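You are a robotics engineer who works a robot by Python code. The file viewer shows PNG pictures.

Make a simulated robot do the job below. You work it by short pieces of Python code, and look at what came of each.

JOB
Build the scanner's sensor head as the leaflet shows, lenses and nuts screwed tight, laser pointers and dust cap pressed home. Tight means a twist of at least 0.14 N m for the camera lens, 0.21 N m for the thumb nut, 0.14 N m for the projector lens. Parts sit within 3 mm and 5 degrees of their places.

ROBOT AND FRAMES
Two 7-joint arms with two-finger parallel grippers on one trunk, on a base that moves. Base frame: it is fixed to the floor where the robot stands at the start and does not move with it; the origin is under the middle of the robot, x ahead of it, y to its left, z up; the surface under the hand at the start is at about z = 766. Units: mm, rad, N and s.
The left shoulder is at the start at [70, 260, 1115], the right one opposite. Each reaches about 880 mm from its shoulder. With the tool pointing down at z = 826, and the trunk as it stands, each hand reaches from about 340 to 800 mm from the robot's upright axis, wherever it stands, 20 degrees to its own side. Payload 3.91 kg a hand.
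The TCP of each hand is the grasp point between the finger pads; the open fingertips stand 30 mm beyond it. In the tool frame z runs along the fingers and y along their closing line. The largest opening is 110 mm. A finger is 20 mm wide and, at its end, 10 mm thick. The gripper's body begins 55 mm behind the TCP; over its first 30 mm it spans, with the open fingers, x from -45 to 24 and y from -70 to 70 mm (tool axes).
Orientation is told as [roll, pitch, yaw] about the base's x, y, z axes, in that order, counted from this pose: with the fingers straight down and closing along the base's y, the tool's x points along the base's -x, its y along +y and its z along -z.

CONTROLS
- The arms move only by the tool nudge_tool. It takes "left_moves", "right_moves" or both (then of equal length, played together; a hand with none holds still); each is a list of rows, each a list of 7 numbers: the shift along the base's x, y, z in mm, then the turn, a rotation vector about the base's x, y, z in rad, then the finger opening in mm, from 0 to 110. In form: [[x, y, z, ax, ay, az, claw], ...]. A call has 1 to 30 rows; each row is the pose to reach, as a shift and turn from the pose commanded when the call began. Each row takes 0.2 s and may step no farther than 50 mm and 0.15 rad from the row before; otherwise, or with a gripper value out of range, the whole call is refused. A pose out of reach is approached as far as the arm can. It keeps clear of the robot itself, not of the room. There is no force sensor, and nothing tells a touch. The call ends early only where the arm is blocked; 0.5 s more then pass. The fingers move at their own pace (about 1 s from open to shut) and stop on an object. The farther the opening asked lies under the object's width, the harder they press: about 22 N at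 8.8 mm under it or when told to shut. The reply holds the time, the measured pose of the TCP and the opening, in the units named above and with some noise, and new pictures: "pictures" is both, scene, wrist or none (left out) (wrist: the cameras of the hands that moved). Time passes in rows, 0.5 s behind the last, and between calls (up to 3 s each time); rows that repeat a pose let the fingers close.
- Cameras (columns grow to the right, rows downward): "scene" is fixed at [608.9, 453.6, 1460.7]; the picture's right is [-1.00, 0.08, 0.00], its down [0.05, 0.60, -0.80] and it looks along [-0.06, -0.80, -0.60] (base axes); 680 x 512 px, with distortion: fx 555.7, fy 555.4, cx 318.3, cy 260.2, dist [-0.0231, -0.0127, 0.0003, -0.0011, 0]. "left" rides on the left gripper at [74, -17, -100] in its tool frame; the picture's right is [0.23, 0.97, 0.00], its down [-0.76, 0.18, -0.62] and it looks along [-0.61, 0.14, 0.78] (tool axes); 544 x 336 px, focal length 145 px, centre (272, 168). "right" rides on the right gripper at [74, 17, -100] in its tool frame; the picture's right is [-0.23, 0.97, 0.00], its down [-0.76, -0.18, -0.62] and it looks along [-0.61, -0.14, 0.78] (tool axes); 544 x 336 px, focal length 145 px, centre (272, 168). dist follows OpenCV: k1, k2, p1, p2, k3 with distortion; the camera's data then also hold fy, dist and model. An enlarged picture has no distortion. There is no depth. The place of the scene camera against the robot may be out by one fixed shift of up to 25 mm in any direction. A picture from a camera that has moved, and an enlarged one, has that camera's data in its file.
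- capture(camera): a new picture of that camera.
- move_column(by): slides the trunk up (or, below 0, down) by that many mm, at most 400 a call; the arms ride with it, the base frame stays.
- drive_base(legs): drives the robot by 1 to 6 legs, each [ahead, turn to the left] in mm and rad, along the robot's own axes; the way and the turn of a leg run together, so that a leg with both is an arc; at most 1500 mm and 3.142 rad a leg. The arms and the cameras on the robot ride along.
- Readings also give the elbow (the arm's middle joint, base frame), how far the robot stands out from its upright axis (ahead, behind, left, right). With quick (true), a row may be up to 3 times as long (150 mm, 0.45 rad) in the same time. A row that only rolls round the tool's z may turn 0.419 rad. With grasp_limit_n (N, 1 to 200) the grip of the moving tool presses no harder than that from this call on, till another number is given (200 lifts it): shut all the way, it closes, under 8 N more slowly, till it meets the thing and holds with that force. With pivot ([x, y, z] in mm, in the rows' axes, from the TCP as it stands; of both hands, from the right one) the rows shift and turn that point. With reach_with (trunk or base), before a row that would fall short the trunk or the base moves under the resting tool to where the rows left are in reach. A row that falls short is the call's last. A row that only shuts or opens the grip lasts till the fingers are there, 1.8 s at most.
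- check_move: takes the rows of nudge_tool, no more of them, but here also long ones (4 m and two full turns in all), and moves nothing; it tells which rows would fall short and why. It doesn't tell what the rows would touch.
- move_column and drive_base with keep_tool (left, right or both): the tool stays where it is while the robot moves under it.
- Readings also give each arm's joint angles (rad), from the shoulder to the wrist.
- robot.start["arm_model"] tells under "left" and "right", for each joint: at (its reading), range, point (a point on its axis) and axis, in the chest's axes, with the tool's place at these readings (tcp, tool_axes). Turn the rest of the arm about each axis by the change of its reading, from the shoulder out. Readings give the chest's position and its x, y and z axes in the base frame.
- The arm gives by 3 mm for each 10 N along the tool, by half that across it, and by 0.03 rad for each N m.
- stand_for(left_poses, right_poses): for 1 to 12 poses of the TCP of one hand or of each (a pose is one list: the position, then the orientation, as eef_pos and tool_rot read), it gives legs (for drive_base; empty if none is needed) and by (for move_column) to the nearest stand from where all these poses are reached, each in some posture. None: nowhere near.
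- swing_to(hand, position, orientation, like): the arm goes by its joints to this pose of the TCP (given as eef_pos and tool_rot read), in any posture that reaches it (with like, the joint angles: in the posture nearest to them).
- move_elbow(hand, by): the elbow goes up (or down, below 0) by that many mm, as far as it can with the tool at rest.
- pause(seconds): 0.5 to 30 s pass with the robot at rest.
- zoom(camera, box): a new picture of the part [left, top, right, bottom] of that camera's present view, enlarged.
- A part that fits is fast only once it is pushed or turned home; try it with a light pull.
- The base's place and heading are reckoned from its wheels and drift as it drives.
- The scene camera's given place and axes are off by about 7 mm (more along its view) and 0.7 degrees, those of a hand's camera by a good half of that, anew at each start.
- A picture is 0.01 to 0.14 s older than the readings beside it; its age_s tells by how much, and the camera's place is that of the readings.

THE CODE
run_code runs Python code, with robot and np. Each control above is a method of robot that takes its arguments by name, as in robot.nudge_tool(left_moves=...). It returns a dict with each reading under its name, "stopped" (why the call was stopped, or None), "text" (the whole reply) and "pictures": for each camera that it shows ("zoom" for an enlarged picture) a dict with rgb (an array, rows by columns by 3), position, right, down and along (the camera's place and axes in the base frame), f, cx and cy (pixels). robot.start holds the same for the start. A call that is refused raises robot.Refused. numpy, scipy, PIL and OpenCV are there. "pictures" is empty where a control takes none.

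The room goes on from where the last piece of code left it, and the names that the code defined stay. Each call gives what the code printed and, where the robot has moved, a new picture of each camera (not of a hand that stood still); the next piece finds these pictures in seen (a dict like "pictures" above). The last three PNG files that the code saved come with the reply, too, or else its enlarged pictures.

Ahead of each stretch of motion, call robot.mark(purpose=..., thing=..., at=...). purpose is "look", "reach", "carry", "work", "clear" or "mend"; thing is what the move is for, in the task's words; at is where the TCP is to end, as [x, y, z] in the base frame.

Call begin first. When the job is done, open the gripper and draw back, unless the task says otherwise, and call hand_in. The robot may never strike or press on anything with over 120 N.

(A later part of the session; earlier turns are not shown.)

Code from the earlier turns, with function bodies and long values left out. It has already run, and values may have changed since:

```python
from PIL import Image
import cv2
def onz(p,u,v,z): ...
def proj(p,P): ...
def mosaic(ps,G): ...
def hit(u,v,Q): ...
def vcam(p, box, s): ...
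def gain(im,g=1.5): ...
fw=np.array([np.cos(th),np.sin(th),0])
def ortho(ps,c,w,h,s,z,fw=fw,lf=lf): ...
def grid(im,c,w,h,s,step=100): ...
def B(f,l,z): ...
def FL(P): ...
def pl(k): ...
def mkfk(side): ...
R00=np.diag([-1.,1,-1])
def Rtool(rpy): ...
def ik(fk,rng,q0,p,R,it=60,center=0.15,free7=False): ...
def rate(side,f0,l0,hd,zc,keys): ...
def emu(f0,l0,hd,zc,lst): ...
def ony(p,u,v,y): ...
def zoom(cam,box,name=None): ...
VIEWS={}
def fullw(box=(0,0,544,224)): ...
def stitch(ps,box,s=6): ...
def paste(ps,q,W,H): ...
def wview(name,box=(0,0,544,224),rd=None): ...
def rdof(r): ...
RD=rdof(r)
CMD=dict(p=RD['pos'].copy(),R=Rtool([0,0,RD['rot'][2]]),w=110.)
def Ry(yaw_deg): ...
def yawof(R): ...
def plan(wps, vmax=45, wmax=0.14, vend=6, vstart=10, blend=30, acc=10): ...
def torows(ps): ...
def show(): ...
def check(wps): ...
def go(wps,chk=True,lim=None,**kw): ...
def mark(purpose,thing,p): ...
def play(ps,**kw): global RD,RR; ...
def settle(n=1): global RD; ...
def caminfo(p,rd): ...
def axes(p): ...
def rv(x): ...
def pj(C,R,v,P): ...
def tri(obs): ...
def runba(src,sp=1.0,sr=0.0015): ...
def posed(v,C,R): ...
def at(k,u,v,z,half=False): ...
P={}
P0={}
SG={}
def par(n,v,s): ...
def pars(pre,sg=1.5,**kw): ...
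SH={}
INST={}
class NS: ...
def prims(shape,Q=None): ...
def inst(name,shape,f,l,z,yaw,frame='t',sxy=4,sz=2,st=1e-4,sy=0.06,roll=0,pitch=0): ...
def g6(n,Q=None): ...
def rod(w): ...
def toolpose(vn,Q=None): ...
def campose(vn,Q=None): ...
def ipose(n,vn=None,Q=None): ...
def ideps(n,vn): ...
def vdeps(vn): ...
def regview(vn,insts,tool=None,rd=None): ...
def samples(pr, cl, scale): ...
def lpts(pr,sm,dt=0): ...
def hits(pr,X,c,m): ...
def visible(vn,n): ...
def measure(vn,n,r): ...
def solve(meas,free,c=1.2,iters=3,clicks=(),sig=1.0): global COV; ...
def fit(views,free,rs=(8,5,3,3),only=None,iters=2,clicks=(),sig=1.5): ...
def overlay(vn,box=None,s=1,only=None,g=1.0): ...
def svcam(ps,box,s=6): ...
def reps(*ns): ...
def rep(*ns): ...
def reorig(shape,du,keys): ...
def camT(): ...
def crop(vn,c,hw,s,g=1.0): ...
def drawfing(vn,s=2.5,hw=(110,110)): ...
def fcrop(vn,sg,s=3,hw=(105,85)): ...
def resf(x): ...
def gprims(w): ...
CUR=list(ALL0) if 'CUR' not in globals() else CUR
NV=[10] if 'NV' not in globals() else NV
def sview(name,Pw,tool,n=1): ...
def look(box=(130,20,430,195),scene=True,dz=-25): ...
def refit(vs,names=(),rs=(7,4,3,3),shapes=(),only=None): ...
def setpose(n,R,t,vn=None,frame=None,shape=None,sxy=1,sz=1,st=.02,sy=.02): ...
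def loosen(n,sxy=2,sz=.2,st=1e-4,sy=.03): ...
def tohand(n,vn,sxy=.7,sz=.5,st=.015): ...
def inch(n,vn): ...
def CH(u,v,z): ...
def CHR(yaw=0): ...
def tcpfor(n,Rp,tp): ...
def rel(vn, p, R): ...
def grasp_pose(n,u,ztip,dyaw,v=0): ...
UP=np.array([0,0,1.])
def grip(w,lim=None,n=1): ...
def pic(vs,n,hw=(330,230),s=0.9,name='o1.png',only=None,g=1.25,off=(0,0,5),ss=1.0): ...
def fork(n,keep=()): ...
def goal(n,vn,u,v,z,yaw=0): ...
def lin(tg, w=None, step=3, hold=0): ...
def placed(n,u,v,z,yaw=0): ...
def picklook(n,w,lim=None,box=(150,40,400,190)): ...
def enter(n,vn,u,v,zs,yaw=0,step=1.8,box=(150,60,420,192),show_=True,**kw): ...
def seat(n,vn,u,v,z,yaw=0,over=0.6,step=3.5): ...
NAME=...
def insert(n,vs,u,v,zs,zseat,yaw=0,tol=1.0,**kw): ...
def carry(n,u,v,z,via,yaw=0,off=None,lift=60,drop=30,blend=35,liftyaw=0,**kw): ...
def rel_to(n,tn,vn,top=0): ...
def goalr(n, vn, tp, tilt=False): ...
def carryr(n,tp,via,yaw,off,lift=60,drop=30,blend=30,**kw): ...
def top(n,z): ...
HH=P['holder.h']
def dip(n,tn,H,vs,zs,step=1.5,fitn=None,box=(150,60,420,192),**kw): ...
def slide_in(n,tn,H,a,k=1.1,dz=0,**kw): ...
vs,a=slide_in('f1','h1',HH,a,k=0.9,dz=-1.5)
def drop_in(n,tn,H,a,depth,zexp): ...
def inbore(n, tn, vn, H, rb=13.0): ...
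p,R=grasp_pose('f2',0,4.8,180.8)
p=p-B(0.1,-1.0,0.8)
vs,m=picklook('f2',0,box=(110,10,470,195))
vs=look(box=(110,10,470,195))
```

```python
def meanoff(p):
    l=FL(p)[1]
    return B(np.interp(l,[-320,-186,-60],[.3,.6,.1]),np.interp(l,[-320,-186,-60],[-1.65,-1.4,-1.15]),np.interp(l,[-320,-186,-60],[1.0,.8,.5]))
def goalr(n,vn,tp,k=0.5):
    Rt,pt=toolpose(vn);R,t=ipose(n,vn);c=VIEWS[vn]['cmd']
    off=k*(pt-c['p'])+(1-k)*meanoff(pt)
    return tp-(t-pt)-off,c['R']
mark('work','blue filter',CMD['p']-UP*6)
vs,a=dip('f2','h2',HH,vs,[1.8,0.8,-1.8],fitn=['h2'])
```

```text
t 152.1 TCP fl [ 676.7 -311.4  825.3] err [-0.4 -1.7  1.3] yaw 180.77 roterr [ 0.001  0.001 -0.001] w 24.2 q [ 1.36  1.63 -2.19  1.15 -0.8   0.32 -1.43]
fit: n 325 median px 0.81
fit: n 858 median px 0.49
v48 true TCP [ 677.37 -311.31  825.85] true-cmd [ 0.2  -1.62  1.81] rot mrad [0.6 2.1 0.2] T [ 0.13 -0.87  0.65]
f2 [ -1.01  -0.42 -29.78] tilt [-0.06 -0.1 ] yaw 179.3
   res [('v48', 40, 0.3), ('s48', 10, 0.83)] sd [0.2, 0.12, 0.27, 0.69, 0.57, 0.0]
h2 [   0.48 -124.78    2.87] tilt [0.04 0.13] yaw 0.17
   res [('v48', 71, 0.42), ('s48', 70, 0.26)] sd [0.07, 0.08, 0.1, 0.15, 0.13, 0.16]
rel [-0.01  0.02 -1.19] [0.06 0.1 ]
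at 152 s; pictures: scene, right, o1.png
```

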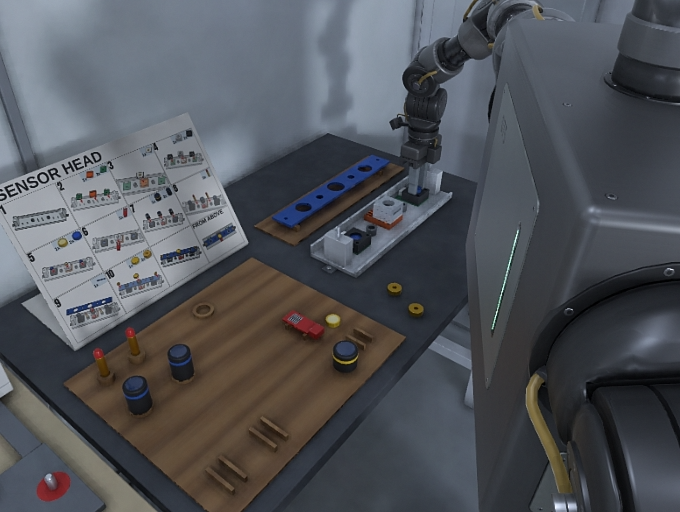

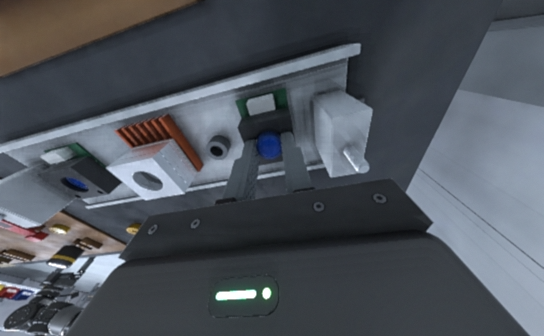

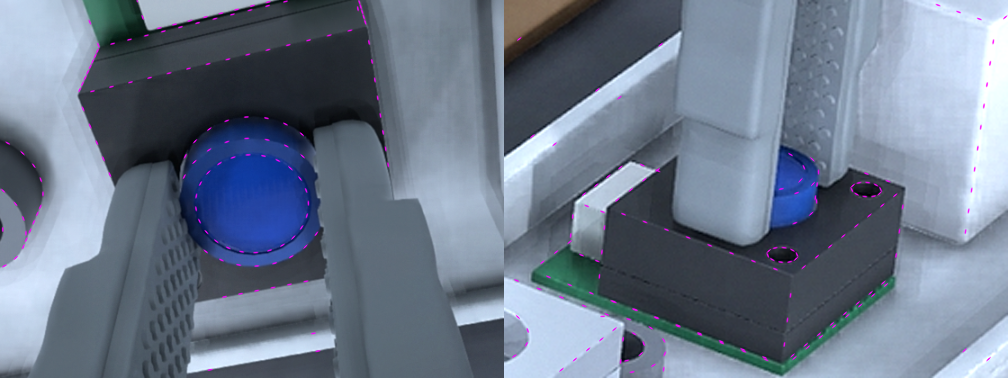

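```python
vs=drop_in('f2','h2',HH,a,2.4,8)
inbore('f2','h2',vs[0],HH)
assert P['f2:z']<9.5
CUR.remove('f2')
p,R=grasp_pose('cond',0,5.2,108);p=p-B(-0.2,-1.0,0.5)
wps=[(CMD['p']+UP*65,CMD['R'],38),(B(640,-170,895),Ry(160),38),(B(595,10,890),Ry(130),38),(B(568,140,860),R,38),(p+UP*35,R,38),(p,R,38)]
mark('reach','yellow condenser',p)
go(wps,blend=28)
vs,m=picklook('cond',0,box=(110,10,470,195));pic(vs,m,hw=(250,190),s=.8,name='o2.png',off=(0,0,5),g=1.1)
```

```text
t 152.8 TCP fl [ 676.7 -311.5  825.3] err [-0.5 -1.8  2.5] yaw 180.82 roterr [-0.001 -0.001  0.   ] w 24.2 q [ 1.36  1.63 -2.19  1.15 -0.79  0.32 -1.43]
STOP/NOTE: stopped in row 1 (right hand): the arm was blocked; the commanded pose is now the measured one ['stopped in row 1 (right hand): the arm was blocked; the commanded pose is now the measured one']
t 153.5 TCP fl [ 676.9 -311.4  825.4] err [0. 0. 0.] yaw 180.82 roterr [0. 0. 0.] w 30.3 q [ 1.36  1.63 -2.18  1.15 -0.8   0.31 -1.43]
Traceback (most recent call last):
  File "code62", line 2, in <module>
    vs=drop_in('f2','h2',HH,a,2.4,8)
  File "code58", line 5, in drop_in
    mark('clear',NAME[n],CMD['p']);grip(38)
                                   ~~~~^^^^
  File "code22", line 11, in play
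    CMD.update(p=RD['pos'].copy(),R=Rtool(RD['rot']),w=ch[-1][2]); show(); raise RuntimeError('stopped')
                                                                           ^^^^^^^^^^^^^^^^^^^^^^^^^^^^^
RuntimeError: stopped
at 154 s; pictures: scene, right
```

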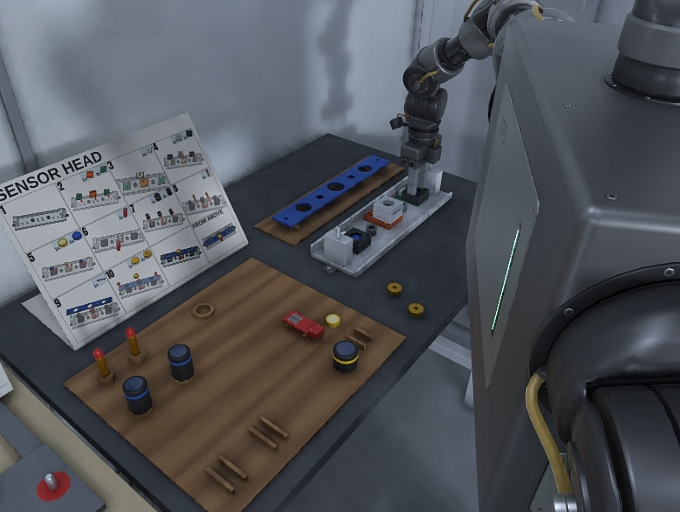

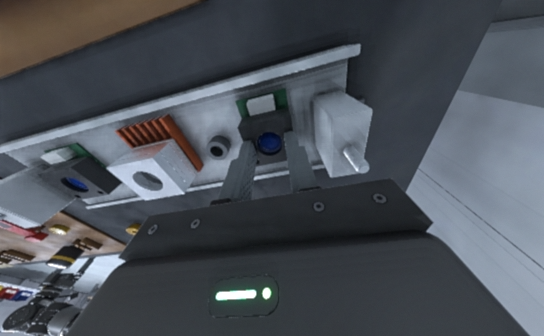

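```python
TIPC=28.5
fork('f2');inst('f2','filt',0,0,8,0,frame='h2',sxy=.3,sz=3,st=.03,sy=1e-4)
settle();print(RD)
vs=look(box=(150,60,420,192));refit(vs,['h2']);pic(vs,'h2',hw=(280,210),s=.9,off=(0,0,HH-4),g=1.8,only=['h2'])
inbore('f2','h2',vs[0],HH)
```

```text
{'pos': array([ 270.6, -694.2,  825.3]), 'rot': array([0.001, 0.003, 2.388]), 'w': 30.3, 'q': array([ 1.361,  1.634, -2.185,  1.154, -0.796,  0.314, -1.431]), 'chest': array([ 292.4,  122.8, 1252.1]), 't': 154.1}
fit: n 352 median px 0.73
fit: n 815 median px 0.48
v49 true TCP [ 677.5  -311.26  825.88] true-cmd [0.62 0.13 0.48] rot mrad [0.6 2.4 0.3] T [ 0.01 -0.59  0.27]
h2 [   0.4  -124.7     2.99] tilt [0.01 0.1 ] yaw 0.09
   res [('v49', 86, 0.69), ('s49', 68, 0.27)] sd [0.07, 0.08, 0.1, 0.15, 0.13, 0.16]
f2 [ 0.09 -0.04  8.29] tilt [-0.74  1.02] yaw 0.0
support [(15.63726784633745, np.float64(8.5)), (16.063332942606802, np.float64(7.0)), (21.50134227841074, np.float64(8.0))] 32 0.33
at 154 s; pictures: scene, o1.png, o3.png
```

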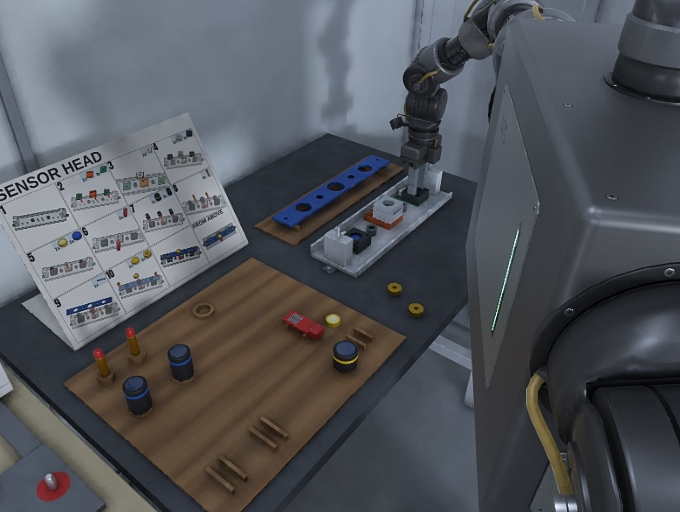

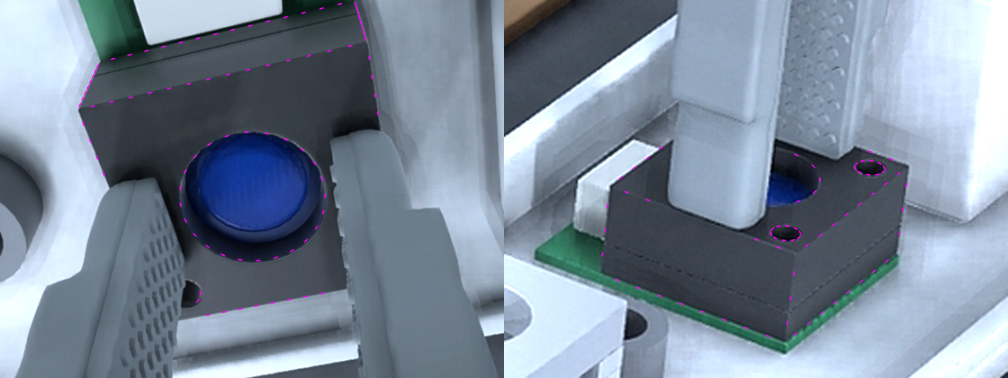

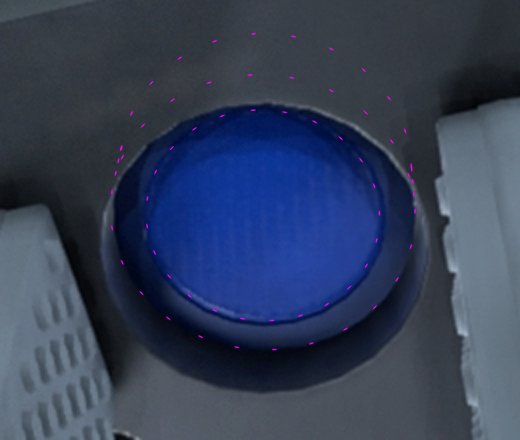

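```python
CUR.remove('f2');CMD['w']=30.3
OFFS=[B(0.5,0.1,0.4)]
def meanoff(p=None): return np.mean(OFFS[-8:],0)
def noteoff(vn): OFFS.append(toolpose(vn)[1]-VIEWS[vn]['cmd']['p'])
p,R=grasp_pose('cond',0,5.9,108);p=p-B(0.0,0.5,0.0)
wps=[(CMD['p']+UP*65,CMD['R'],34),(B(640,-170,895),Ry(160),38),(B(595,10,890),Ry(130),38),(B(568,140,860),R,38),(p+UP*35,R,38),(p,R,38)]
mark('reach','yellow condenser',p)
go(wps,blend=28)
vs,m=picklook('cond',0,box=(110,10,470,195));noteoff(vs[0]);pic(vs,m,hw=(250,190),s=.8,name='o2.png',off=(0,0,5),g=1.1)
```

```text
t 158.2 TCP fl [566.3 154.  800.4] err [ 0.6 -0.3 -0.7] yaw 107.88 roterr [-0.001 -0.    -0.002] w 37.6 q [ 1.26  0.94 -2.01  2.2  -1.08 -0.54  1.36]
t 159.0 TCP fl [566.3 154.1 800.2] err [ 0.6 -0.2 -0.9] yaw 107.88 roterr [-0.001 -0.    -0.002] w 24.5 q [ 1.26  0.94 -2.01  2.2  -1.08 -0.54  1.36]
fit: n 51 median px 0.64
fit: n 244 median px 0.48
v50 true TCP [566.97 154.77 800.34] true-cmd [ 1.28  0.45 -0.75] rot mrad [-0.8  1.2 -1.8] T [0.38 0.15 0.45]
cond [567.21 155.12 767.91] tilt [ 0.   -0.02] yaw 0.0
   res [('v50', 46, 0.62), ('s50', 26, 0.57)] sd [0.1, 0.09, 0.12, 0.21, 0.22, 0.0]
cond [  0.28  -0.38 -32.42] tilt [-0.1  -0.02] yaw -107.89
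at 159 s; pictures: scene, right, o2.png
```

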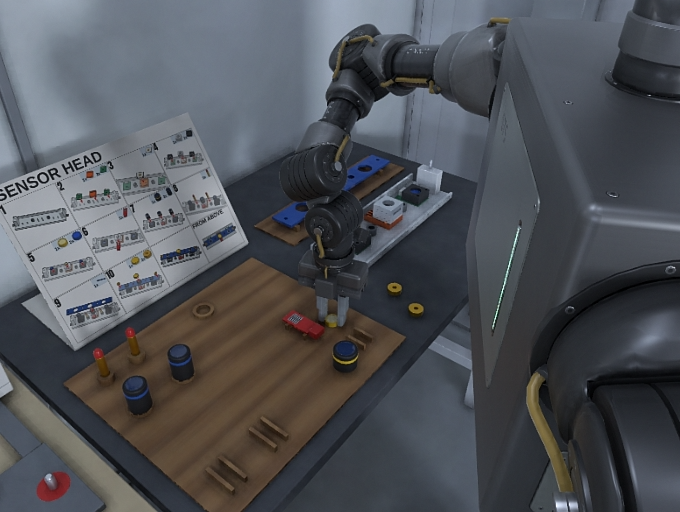

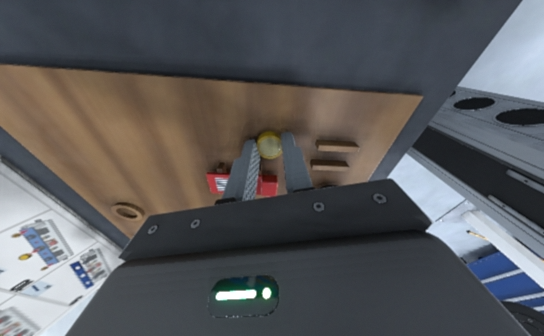

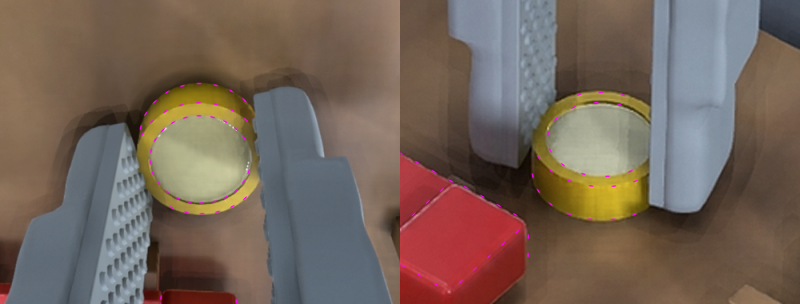

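```python
HO=P['hous.h']
carryr('cond',top('hous',HO+2.2),[(610,10,897,114),(670,-160,900,120)],120,B(0.8,0.0,0.0),lift=60,drop=25,blend=30)
vs=look(box=(110,10,470,195));refit(vs,['cond','hous']);noteoff(vs[0]);print(rel_to('cond','hous',vs[0],HO));pic(vs,'cond',hw=(280,210),s=.9,off=(0,0,0),g=1.2)
```

```text
t 162.7 TCP fl [ 675.1 -185.3  857. ] err [-0.   1.5  1.5] yaw 120.09 roterr [ 0.002 -0.003  0.002] w 24.5 q [ 1.41  1.7  -1.94  1.62 -1.04 -0.01 -0.09]
fit: n 291 median px 0.98
fit: n 941 median px 0.33
v51 true TCP [ 675.41 -186.31  855.75] true-cmd [0.31 0.42 0.22] rot mrad [ 2.  -2.4  0.3] T [-0.69 -0.5  -0.44]
cond [  0.13  -0.27 -32.3 ] tilt [-0.04 -0.14] yaw -107.89
   res [('v51', 49, 0.4), ('s51', 30, 0.37)] sd [0.1, 0.09, 0.13, 0.57, 0.48, 0.0]
hous [ 0.03 -0.42 18.24] tilt [-0.15  0.  ] yaw -0.08
   res [('v51', 75, 0.44), ('s51', 63, 0.36)] sd [0.09, 0.08, 0.11, 0.13, 0.14, 0.18]
(array([-0.46072714,  0.43086847,  2.9009528 ]), array([ 0.39763049, -0.1067954 ]))
at 163 s; pictures: scene, right, o1.png
```

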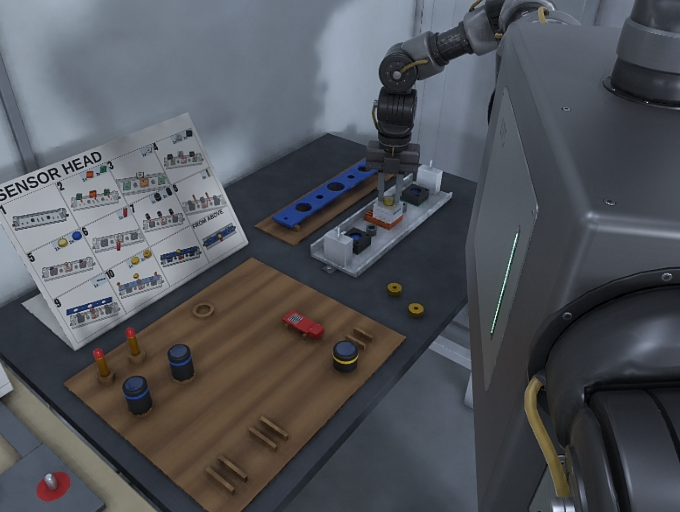

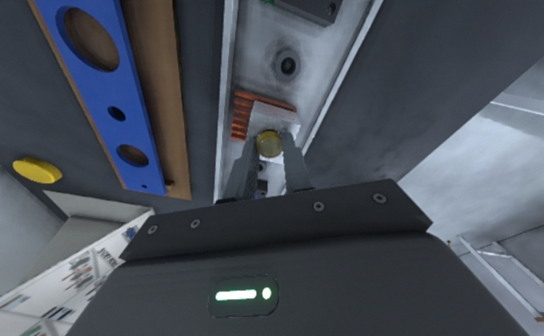

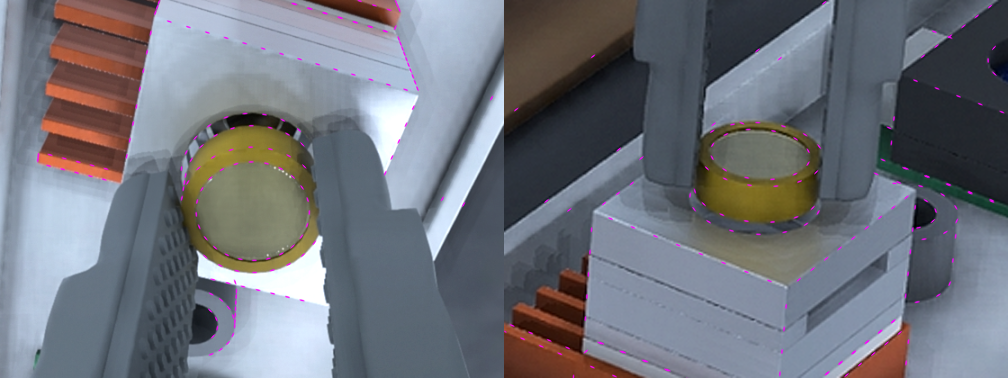

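```python
q=stitch(fullw((0,120,174,260)),(0,120,174,260));q['cam']='w';VIEWS['c51']=q;regview('c51',['cap','plate','ptray'],tool=vs[0])
mark('work','yellow condenser',CMD['p']-UP*6)
vs,a=dip('cond','hous',HO,vs,[1.8,0.8,-2.0],g=1.2)
```

```text
t 163.6 TCP fl [ 675.5 -186.9  851.2] err [0.2 0.2 0.4] yaw 120.09 roterr [ 0.002 -0.003  0.002] w 24.5 q [ 1.4   1.69 -1.95  1.62 -1.02 -0.   -0.09]
fit: n 250 median px 0.45
fit: n 781 median px 0.32
v52 true TCP [ 675.72 -186.77  851.65] true-cmd [0.35 0.36 0.89] rot mrad [ 3.3 -2.8  0.8] T [-0.48 -0.08  0.7 ]
cond [ -0.03  -0.24 -32.03] tilt [-0.   -0.02] yaw -107.89
   res [('v52', 43, 0.49), ('s52', 22, 0.5)] sd [0.12, 0.1, 0.16, 0.6, 0.5, 0.0]
rel [-0.09 -0.13 -0.93] [ 0.36 -0.15]
at 164 s; pictures: scene, right, o1.png
```

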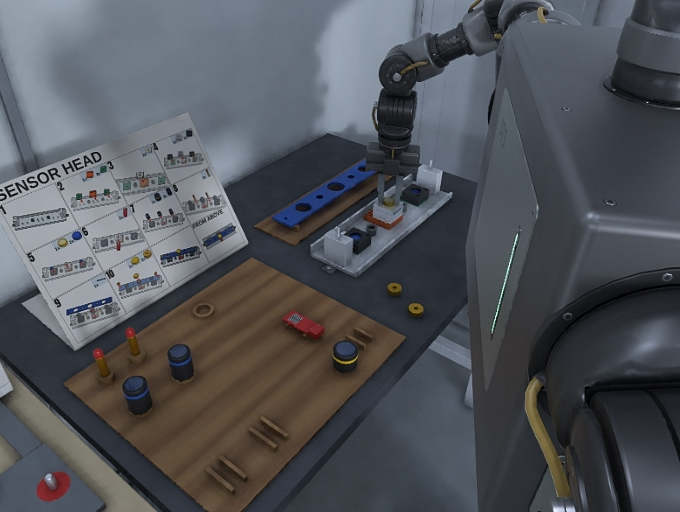

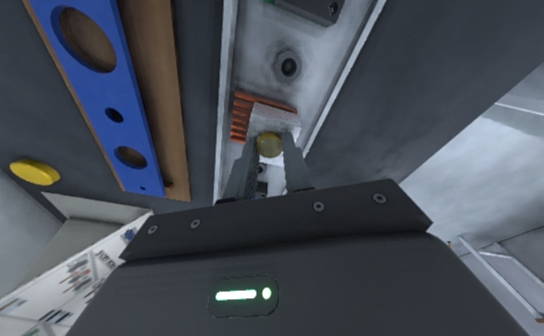

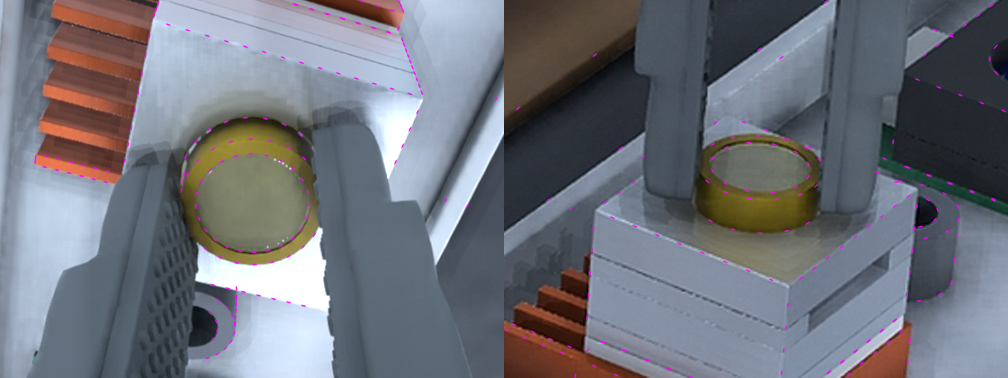

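```python
vs=drop_in('cond','hous',HO,a,2.8,5)
pic(vs,'hous',hw=(280,210),s=1.0,off=(0,0,HO-6),g=1.2,only=['hous'])
inbore('cond','hous',vs[0],HO)
```

```text
t 164.3 TCP fl [ 674.6 -186.2  848.9] err [-0.8  0.8  0. ] yaw 120.09 roterr [ 0.002 -0.003  0.002] w 24.5 q [ 1.4   1.69 -1.96  1.62 -1.01 -0.   -0.09]
t 165.1 TCP fl [ 674.7 -186.3  848.7] err [-0.7  0.7 -0.2] yaw 120.09 roterr [ 0.002 -0.003  0.002] w 38.7 q [ 1.39  1.69 -1.96  1.61 -1.   -0.   -0.09]
fit: n 280 median px 0.62
fit: n 748 median px 0.41
v53 true TCP [ 675.81 -186.54  848.87] true-cmd [ 0.38  0.49 -0.02] rot mrad [ 2.6 -0.9  0.9] T [ 0.44 -0.44  0.12]
cond [0.12 0.02 5.21] tilt [ 0.93 -0.04] yaw 0.0
support [(13.685217739989724, np.float64(4.0)), (15.033259502715032, np.float64(12.5)), (15.257256973770422, np.float64(5.0))] 22 0.32
at 165 s; pictures: scene, right, o1.png, o3.png
```

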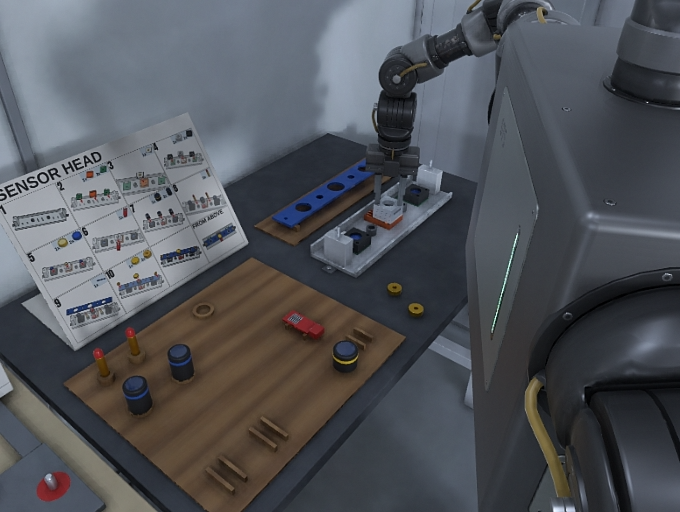

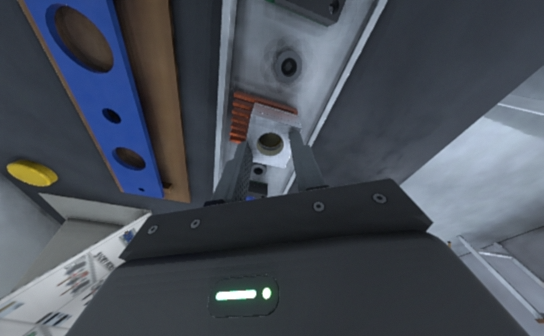

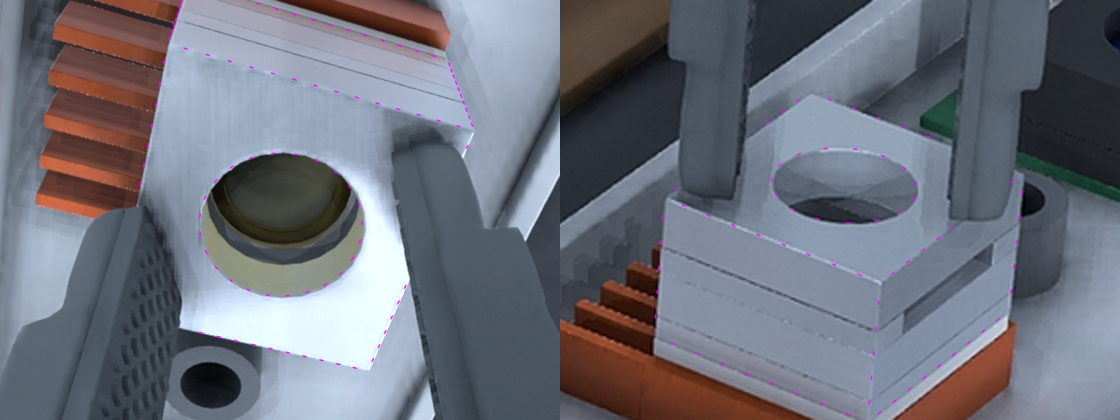

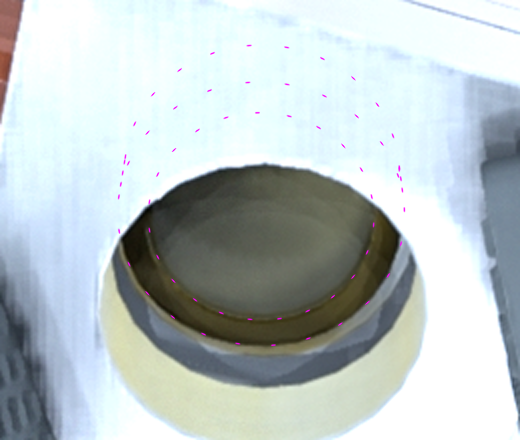

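```python
CUR.remove('cond');noteoff('v52');noteoff('v53')
def ensure(*vns):
    for vn in vns:
        v=VIEWS[vn]
        if 'im' not in v: v['im']=cv2.GaussianBlur(np.sqrt(v['rgb'].astype(np.float32)+4)*16,(0,0),0.9)
pars('hous',1.0,sw=15.6,z0=15.0,z1=20.3)
SH['hous']=lambda s:[('box',s.u0,s.u1,-s.w,s.w,0,s.h,'tvb'),('hole',0,0,s.r,0,s.h,'t'),('box',s.u0-.01,s.u0+.01,-s.sw,s.sw,s.z0,s.z1,'tvbn')]
hv=['v28','v29','s29','v30','s30','v31','s31','s51','s52','s53'];ensure(*hv)
fit(hv,lambda k:k in('hous.sw','hous.z0','hous.z1'),only=[x for x in INST if INST[x]['shape']=='hous'],rs=(6,4,3));reps('hous')
pars('slide',1.0,kz0=-4.5,b=0.3)
SH['slide']=lambda s:[('box',0,s.u1,-s.w,s.w,s.b,s.h,'tbv'),('box',s.k0,0,-s.kw,s.kw,s.kz0,s.kz1,'tvb')]
sv=['s0','v1','v3','v5','v6','v32','v36'];ensure(*sv);SG['slide:z']=1e-4
fit(sv,lambda k:k.startswith('slide'),only=['slide'],rs=(6,4,3));reps('slide');rep('slide')
def tile(vn,c,hw,s,g=1.3,only=None):
    u=pj(*campose(vn),VIEWS[vn],c);return overlay(vn,[u[0]-hw[0],u[1]-hw[1],u[0]+hw[0],u[1]+hw[1]],s,only=only,g=g)
def sheet(ims,name='o1.png'):
    H=max(i.shape[0] for i in ims);Image.fromarray(np.hstack([np.pad(i,((0,H-i.shape[0]),(0,0),(0,0))) for i in ims])).save(name)
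h30=[n for n in VIEWS['v30']['insts'] if n.startswith('hous')][0];R_,t_=ipose(h30,'v30');c=t_+R_@[-24,0,17]
sheet([tile('v30',c,(160,80),2),tile('s53',top('hous',17)+CHR()@[-24,0,0],(55,55),5)])
R_,t_=ipose('slide');c=t_+R_@[20,0,2]
sheet([tile('s0',c,(150,105),2.2),tile('v36',c,(340,180),1.0)],'o2.png')
```

```text
fit: n 1148 median px 0.38
hous u0=-23.99 u1=23.88 w=24.86 h=30.53 r=13.51 sw=15.55 z0=15.60 z1=20.31
fit: n 516 median px 0.48
slide w=14.91 u1=58.49 h=4.55 k0=-17.55 kw=11.52 kz0=-3.85 kz1=8.95 b=0.55
slide [573.76 202.88 779.2 ] tilt [0. 0.] yaw 0.75
at 165 s; pictures: o1.png, o2.png
```

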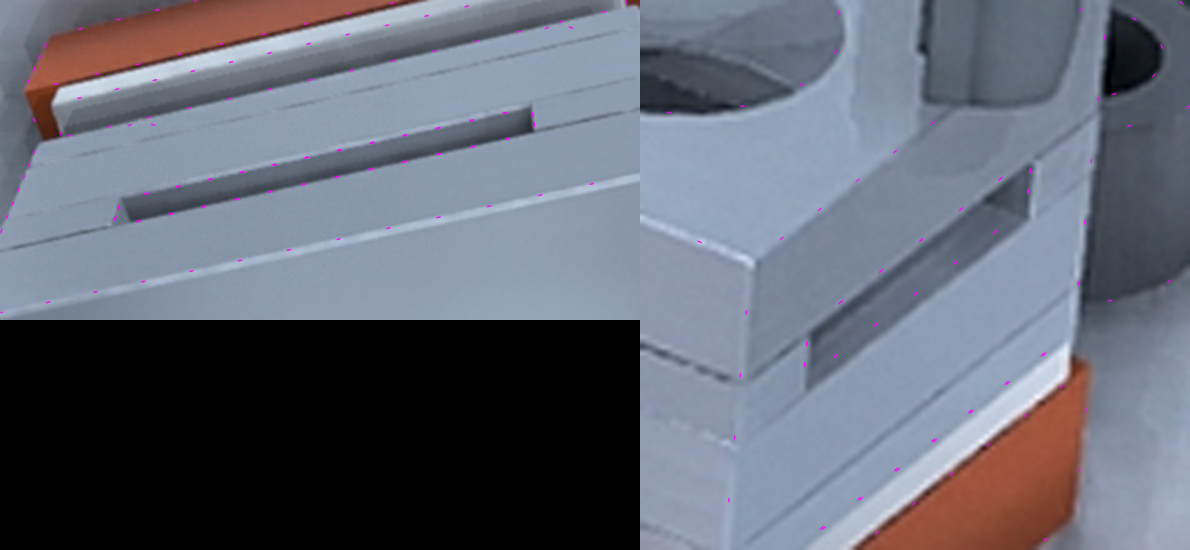

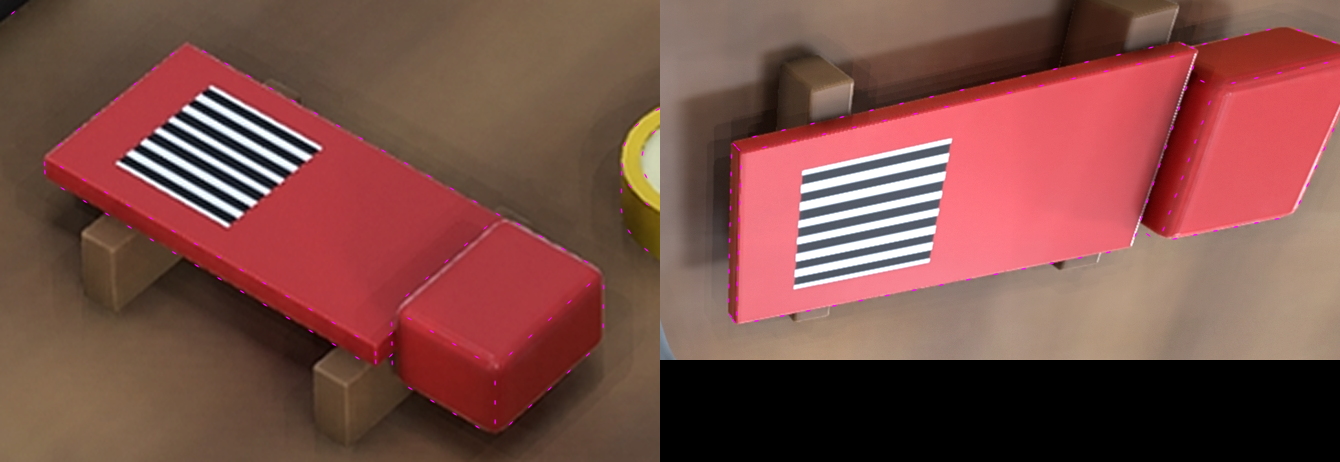

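```python
p,R=grasp_pose('slide',-12,-2.5,180);p=p-B(0.8,0.5,-0.3)
wps=[(CMD['p']+UP*42,CMD['R'],38),(B(620,-30,897),Ry(145),40),(B(570,170,860),R,42),(p+UP*35,R,42),(p,R,42)]
mark('reach','red pattern slide',p)
go(wps,blend=28)
vs,m=picklook('slide',0,box=(110,0,470,195));noteoff(vs[0]);pic(vs,m,hw=(380,320),s=.7,name='o2.png',off=(20,0,3),g=1.2)
```

```text
t 168.9 TCP fl [561.7 202.6 805. ] err [0.8 0.3 0.8] yaw 180.77 roterr [0.004 0.005 0.   ] w 41.3 q [ 1.28  0.8  -1.96  2.19 -1.17 -0.5   0.24]
t 169.9 TCP fl [561.8 202.5 804.8] err [0.8 0.3 0.6] yaw 180.77 roterr [0.004 0.005 0.   ] w 22.9 q [ 1.28  0.8  -1.96  2.19 -1.17 -0.5   0.24]
fit: n 23 median px 0.67
fit: n 217 median px 0.42
v54 true TCP [562.75 202.09 804.13] true-cmd [ 1.79 -0.14 -0.07] rot mrad [4.5 4.9 0.4] T [ 0.41 -0.53 -0.2 ]
slide [573.83 202.79 779.23] tilt [0.02 0.11] yaw 0.84
   res [('v54', 104, 0.36), ('s54', 32, 0.42)] sd [0.17, 0.14, 0.17, 0.21, 0.17, 0.1]
slide [-11.21  -0.44 -24.85] tilt [0.24 0.17] yaw -179.93
at 170 s; pictures: scene, right, o2.png
```

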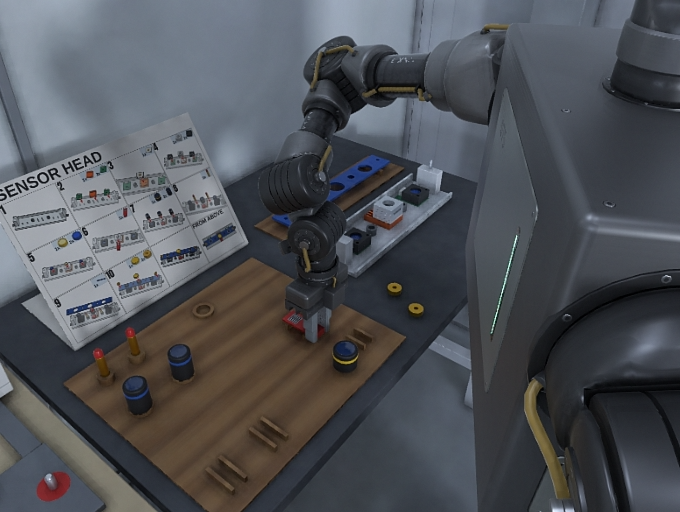

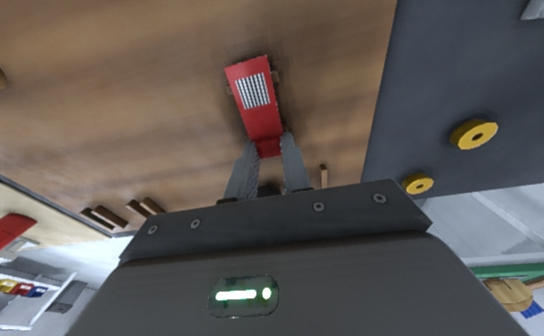

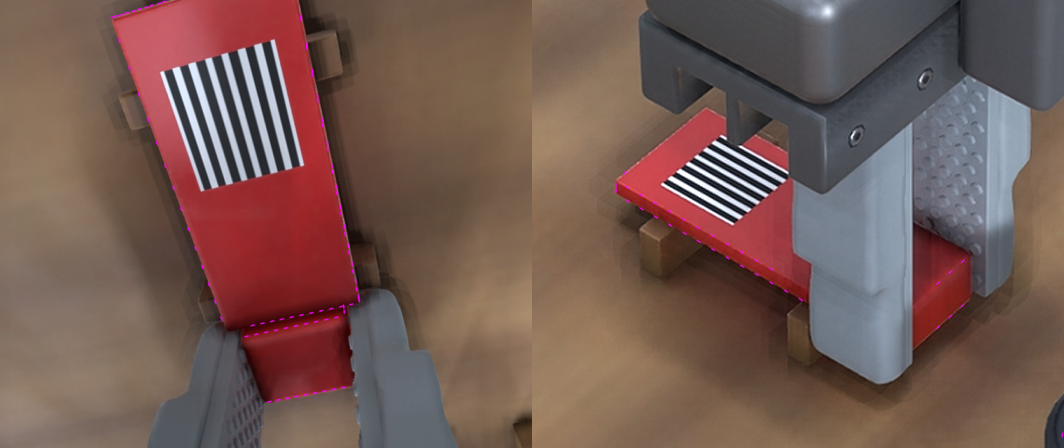

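```python
def HS(u,v=0,z=0):
    R,t=ipose('hous');return t+R@np.array([u,v,z],float)
ZS=(P['hous.z0']+P['hous.z1'])/2-(P['slide.b']+P['slide.h'])/2;U0=P['hous.u0']-P['slide.u1']
Rh=Ry(np.rad2deg(P['ch:c']+P['hous:c']))@R00
p,R=tcpfor('slide',Rh,HS(U0-3,0,ZS));p=p-B(0.4,0.4,0.3)
mark('carry','red pattern slide',p)
go([(CMD['p']+UP*50,CMD['R'],0),(B(553,20,858),R,0),(p-fw*22+UP*4,R,0),(p,R,0)],blend=25)
def slrel(vn):
    R,t=ipose('slide',vn);Rc,tc=ipose('hous');Rl=Rc.T@R;tip=Rc.T@(t+R@[P['slide.u1'],0,(P['slide.b']+P['slide.h'])/2]-tc)-[P['hous.u0'],0,(P['hous.z0']+P['hous.z1'])/2]
    a=np.rad2deg([-Rl[1,2],Rl[0,2],np.arctan2(Rl[1,0],Rl[0,0])]);print('tip vs slot',tip.round(2),'angles',a.round(2));return tip,a
def sllook(names=('slide',)):
    global vs
    NV[0]+=1;vn='v%d'%NV[0];wview(vn,(110,0,470,195),RD);regview(vn,CUR);VIEWS[vn]['cmd']=dict(CMD)
    sview('s%d'%NV[0],HS(-40,0,20),vn);vs=[vn,'s%d'%NV[0]];refit(vs,list(names));o=slrel(vn)
    sheet([tile(vs[0],HS(-35,0,22),(330,260),.8,1.1),tile(vs[1],HS(-35,0,20),(130,85),2.5,1.2)]);return o
tip,a=sllook(['slide','hous']);noteoff(vs[0])
```

```text
t 173.5 TCP fl [ 578.8 -187.9  828.9] err [-0.4  0.7 -1.1] yaw 180.77 roterr [-0.     0.002  0.002] w 22.9 q [ 1.29  1.85 -2.05  1.87 -0.83 -0.12 -1.12]
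fit: n 276 median px 1.21
fit: n 915 median px 0.47
v55 true TCP [ 579.41 -188.56  829.87] true-cmd [ 0.3   0.05 -0.13] rot mrad [1.  3.2 1.6] T [-0.02 -0.74  0.72]
slide [-10.96  -0.44 -25.11] tilt [-0.35  0.35] yaw -179.91
   res [('v55', 108, 0.34), ('s55', 42, 0.82)] sd [0.03, 0.06, 0.1, 0.42, 0.22, 0.09]
hous [ 0.39 -0.46 18.  ] tilt [ 0.   -0.49] yaw -0.18
   res [('v55', 131, 0.48), ('s55', 104, 0.57)] sd [0.04, 0.1, 0.1, 0.15, 0.09, 0.06]
tip vs slot [-3.63 -0.19 -0.26] angles [0.64 0.49 0.21]
at 174 s; pictures: scene, right, o1.png
```

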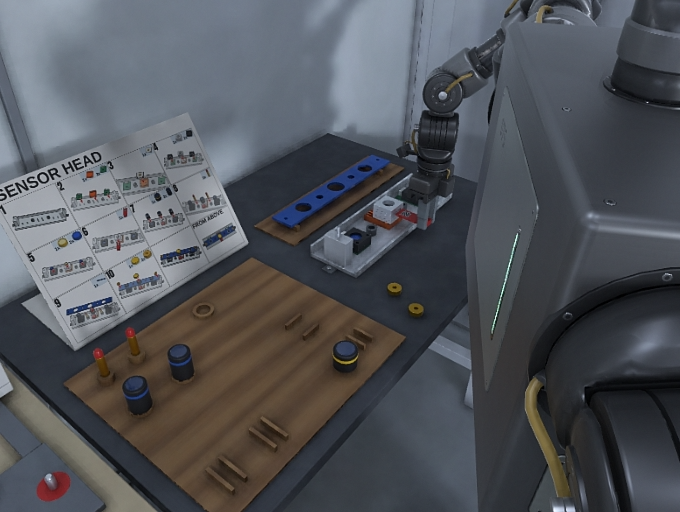

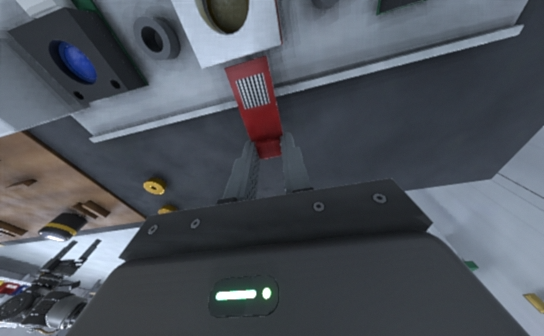

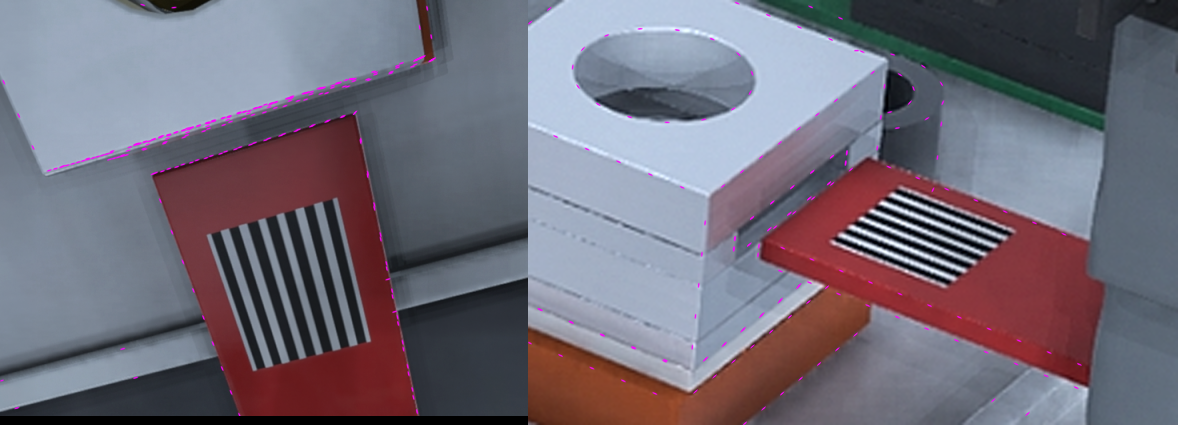

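```python
SH['hous']=lambda s:[('box',s.u0,s.u1,-s.w,s.w,0,s.h,'t'),('hole',0,0,s.r,0,s.h,'t')]
inst('hous','hous',0.03,-0.42,18.3,-0.08,frame='ch',sxy=.25,sz=.15,st=.0015,sy=.005)
for k in 'ab': SG['slide:'+k]=.004;P['slide:'+k]=P0['slide:'+k]
refit(vs,['slide','hous']);tip,a=slrel(vs[0])
sheet([tile(vs[0],HS(-30,0,22),(250,160),1,1.1),tile(vs[1],HS(-27,0,18),(65,50),5,1.2)])
```

```text
fit: n 295 median px 0.62
fit: n 770 median px 0.4
v55 true TCP [ 579.51 -188.57  829.88] true-cmd [ 0.4   0.04 -0.12] rot mrad [0.8 3.5 2.1] T [ 0.04 -0.82  0.73]
slide [-10.96  -0.41 -25.09] tilt [0.12 0.26] yaw -179.9
   res [('v55', 107, 0.4), ('s55', 44, 0.7)] sd [0.03, 0.06, 0.1, 0.21, 0.16, 0.09]
hous [-0.18 -0.33 18.29] tilt [-0. -0.] yaw 0.01
   res [('v55', 38, 0.31), ('s55', 49, 0.15)] sd [0.06, 0.07, 0.08, 0.08, 0.08, 0.12]
tip vs slot [-3.12 -0.21 -0.86] angles [0.17 0.11 0.07]
at 174 s; pictures: o1.png
```

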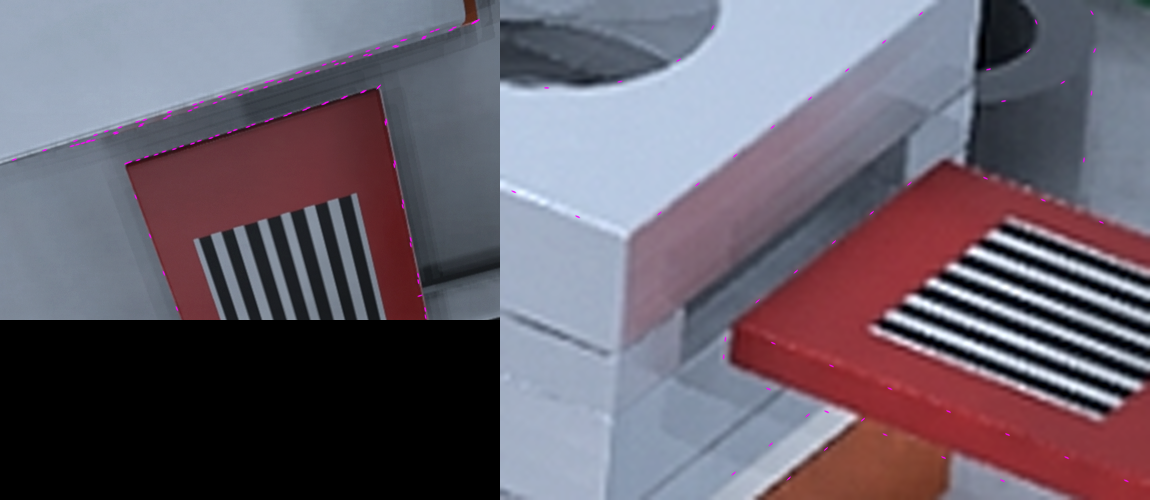

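```python
P['hous.z0']=14.55;P['hous.z1']=19.55
tip,a=slrel(vs[0]);eu=CHR()[:,0];ev=CHR()[:,1]
mark('work','red pattern slide',CMD['p']+eu*44)
d=-ev*tip[1]-UP*tip[2]
lin([(CMD['p']+d+eu*1.5,CMD['R']),(CMD['p']+d+eu*6.1,CMD['R'])],step=1.6)
tip,a=sllook()
```

```text
tip vs slot [-3.12 -0.21  0.05] angles [0.17 0.11 0.07]
t 174.6 TCP fl [ 584.6 -187.6  830.4] err [-0.6  0.7  0.4] yaw 180.77 roterr [-0.     0.002  0.002] w 22.9 q [ 1.29  1.84 -2.04  1.85 -0.84 -0.11 -1.12]
fit: n 244 median px 1.52
fit: n 707 median px 0.44
v56 true TCP [ 585.54 -188.57  830.17] true-cmd [ 0.33 -0.25  0.21] rot mrad [0.4 4.1 2.1] T [-0.03 -1.16 -0.01]
slide [-11.17  -0.42 -24.85] tilt [0.18 0.13] yaw -179.96
   res [('v56', 76, 0.27), ('s56', 36, 0.64)] sd [0.09, 0.07, 0.14, 0.21, 0.17, 0.12]
tip vs slot [ 3.11 -0.35  0.4 ] angles [0.09 0.28 0.01]
at 175 s; pictures: scene, right, o1.png
```

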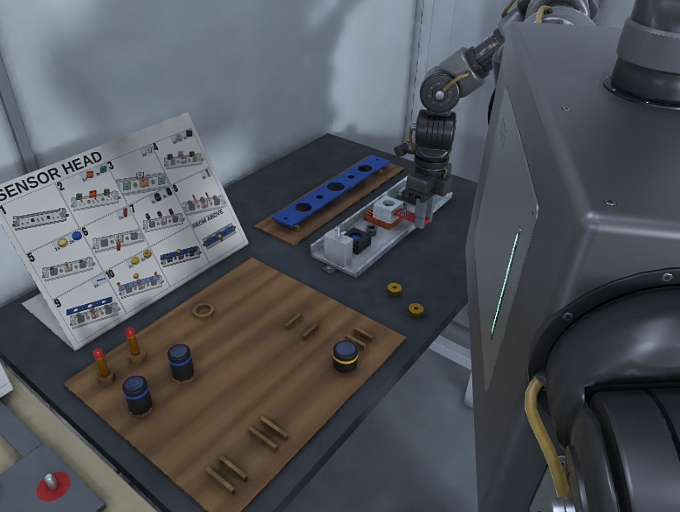

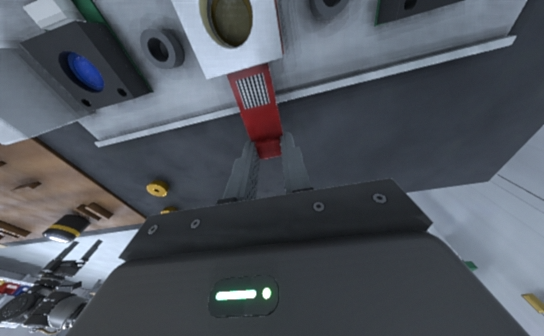

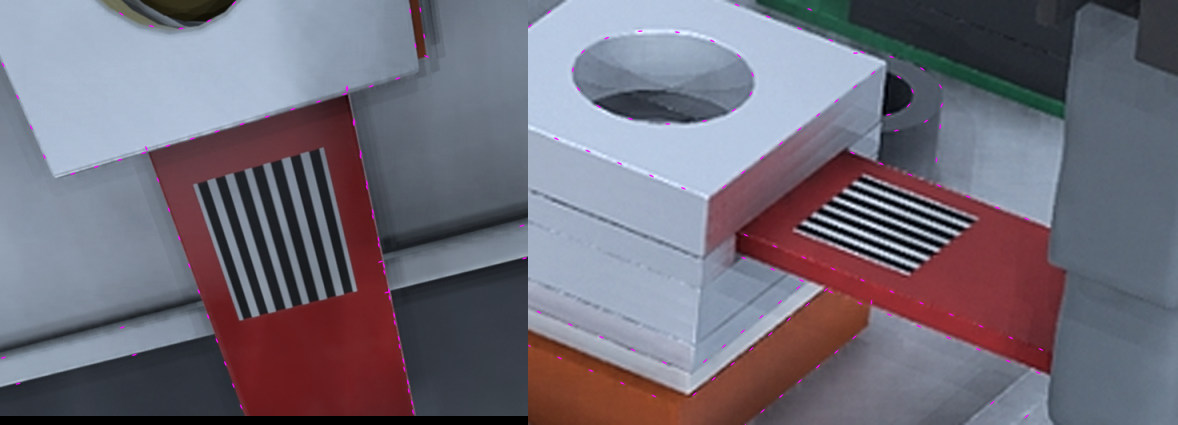

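```python
v=VIEWS['v56'];cv_=posed(v,*campose('v56'));R_,t_=ipose('slide','v56');u0_=pj(*campose('v56'),v,HS(-35,0,22))-[330,260]
pp=[R_.T@(onz(cv_,*(np.array(q)/.8+u0_),t_[2]+P['slide.h']+0.1)-t_) for q in[(194,185),(323,148),(356,290),(240,320)]];print(np.round(pp,1),np.mean(pp,0))
d=ev*0.3-UP*0.3
lin([(CMD['p']+d+eu*30,CMD['R'],5),(CMD['p']+d+eu*38,CMD['R'],2.7)])
tip,a=sllook(['slide','hous'])
```

```text
[[ 49.3   9.8   4.9]
 [ 49.4 -10.    4.9]
 [ 29.5 -10.    4.8]
 [ 29.4   9.9   4.8]] [39.40434739 -0.06396408  4.83712055]
t 176.9 TCP fl [ 623.  -187.3  830.3] err [-0.2  0.2  0.6] yaw 180.77 roterr [-0.     0.002  0.002] w 22.9 q [ 1.29  1.76 -1.99  1.75 -0.87 -0.06 -1.12]
fit: n 454 median px 0.53
fit: n 889 median px 0.43
v57 true TCP [ 623.63 -187.85  830.07] true-cmd [ 0.43 -0.35  0.42] rot mrad [1.7 3.4 2.4] T [ 0.2   0.28 -0.33]
slide [-11.03  -0.18 -25.  ] tilt [0.22 0.22] yaw -179.74
   res [('v57', 47, 0.26), ('s57', 12, 1.57)] sd [0.12, 0.09, 0.21, 0.22, 0.21, 0.35]
hous [ 0.37 -0.46 18.29] tilt [0.01 0.02] yaw 0.19
   res [('v57', 77, 0.49), ('s57', 43, 0.17)] sd [0.05, 0.06, 0.07, 0.08, 0.08, 0.09]
tip vs slot [40.51 -0.04  0.29] angles [0.11 0.13 0.07]
at 177 s; pictures: scene, right, o1.png
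```

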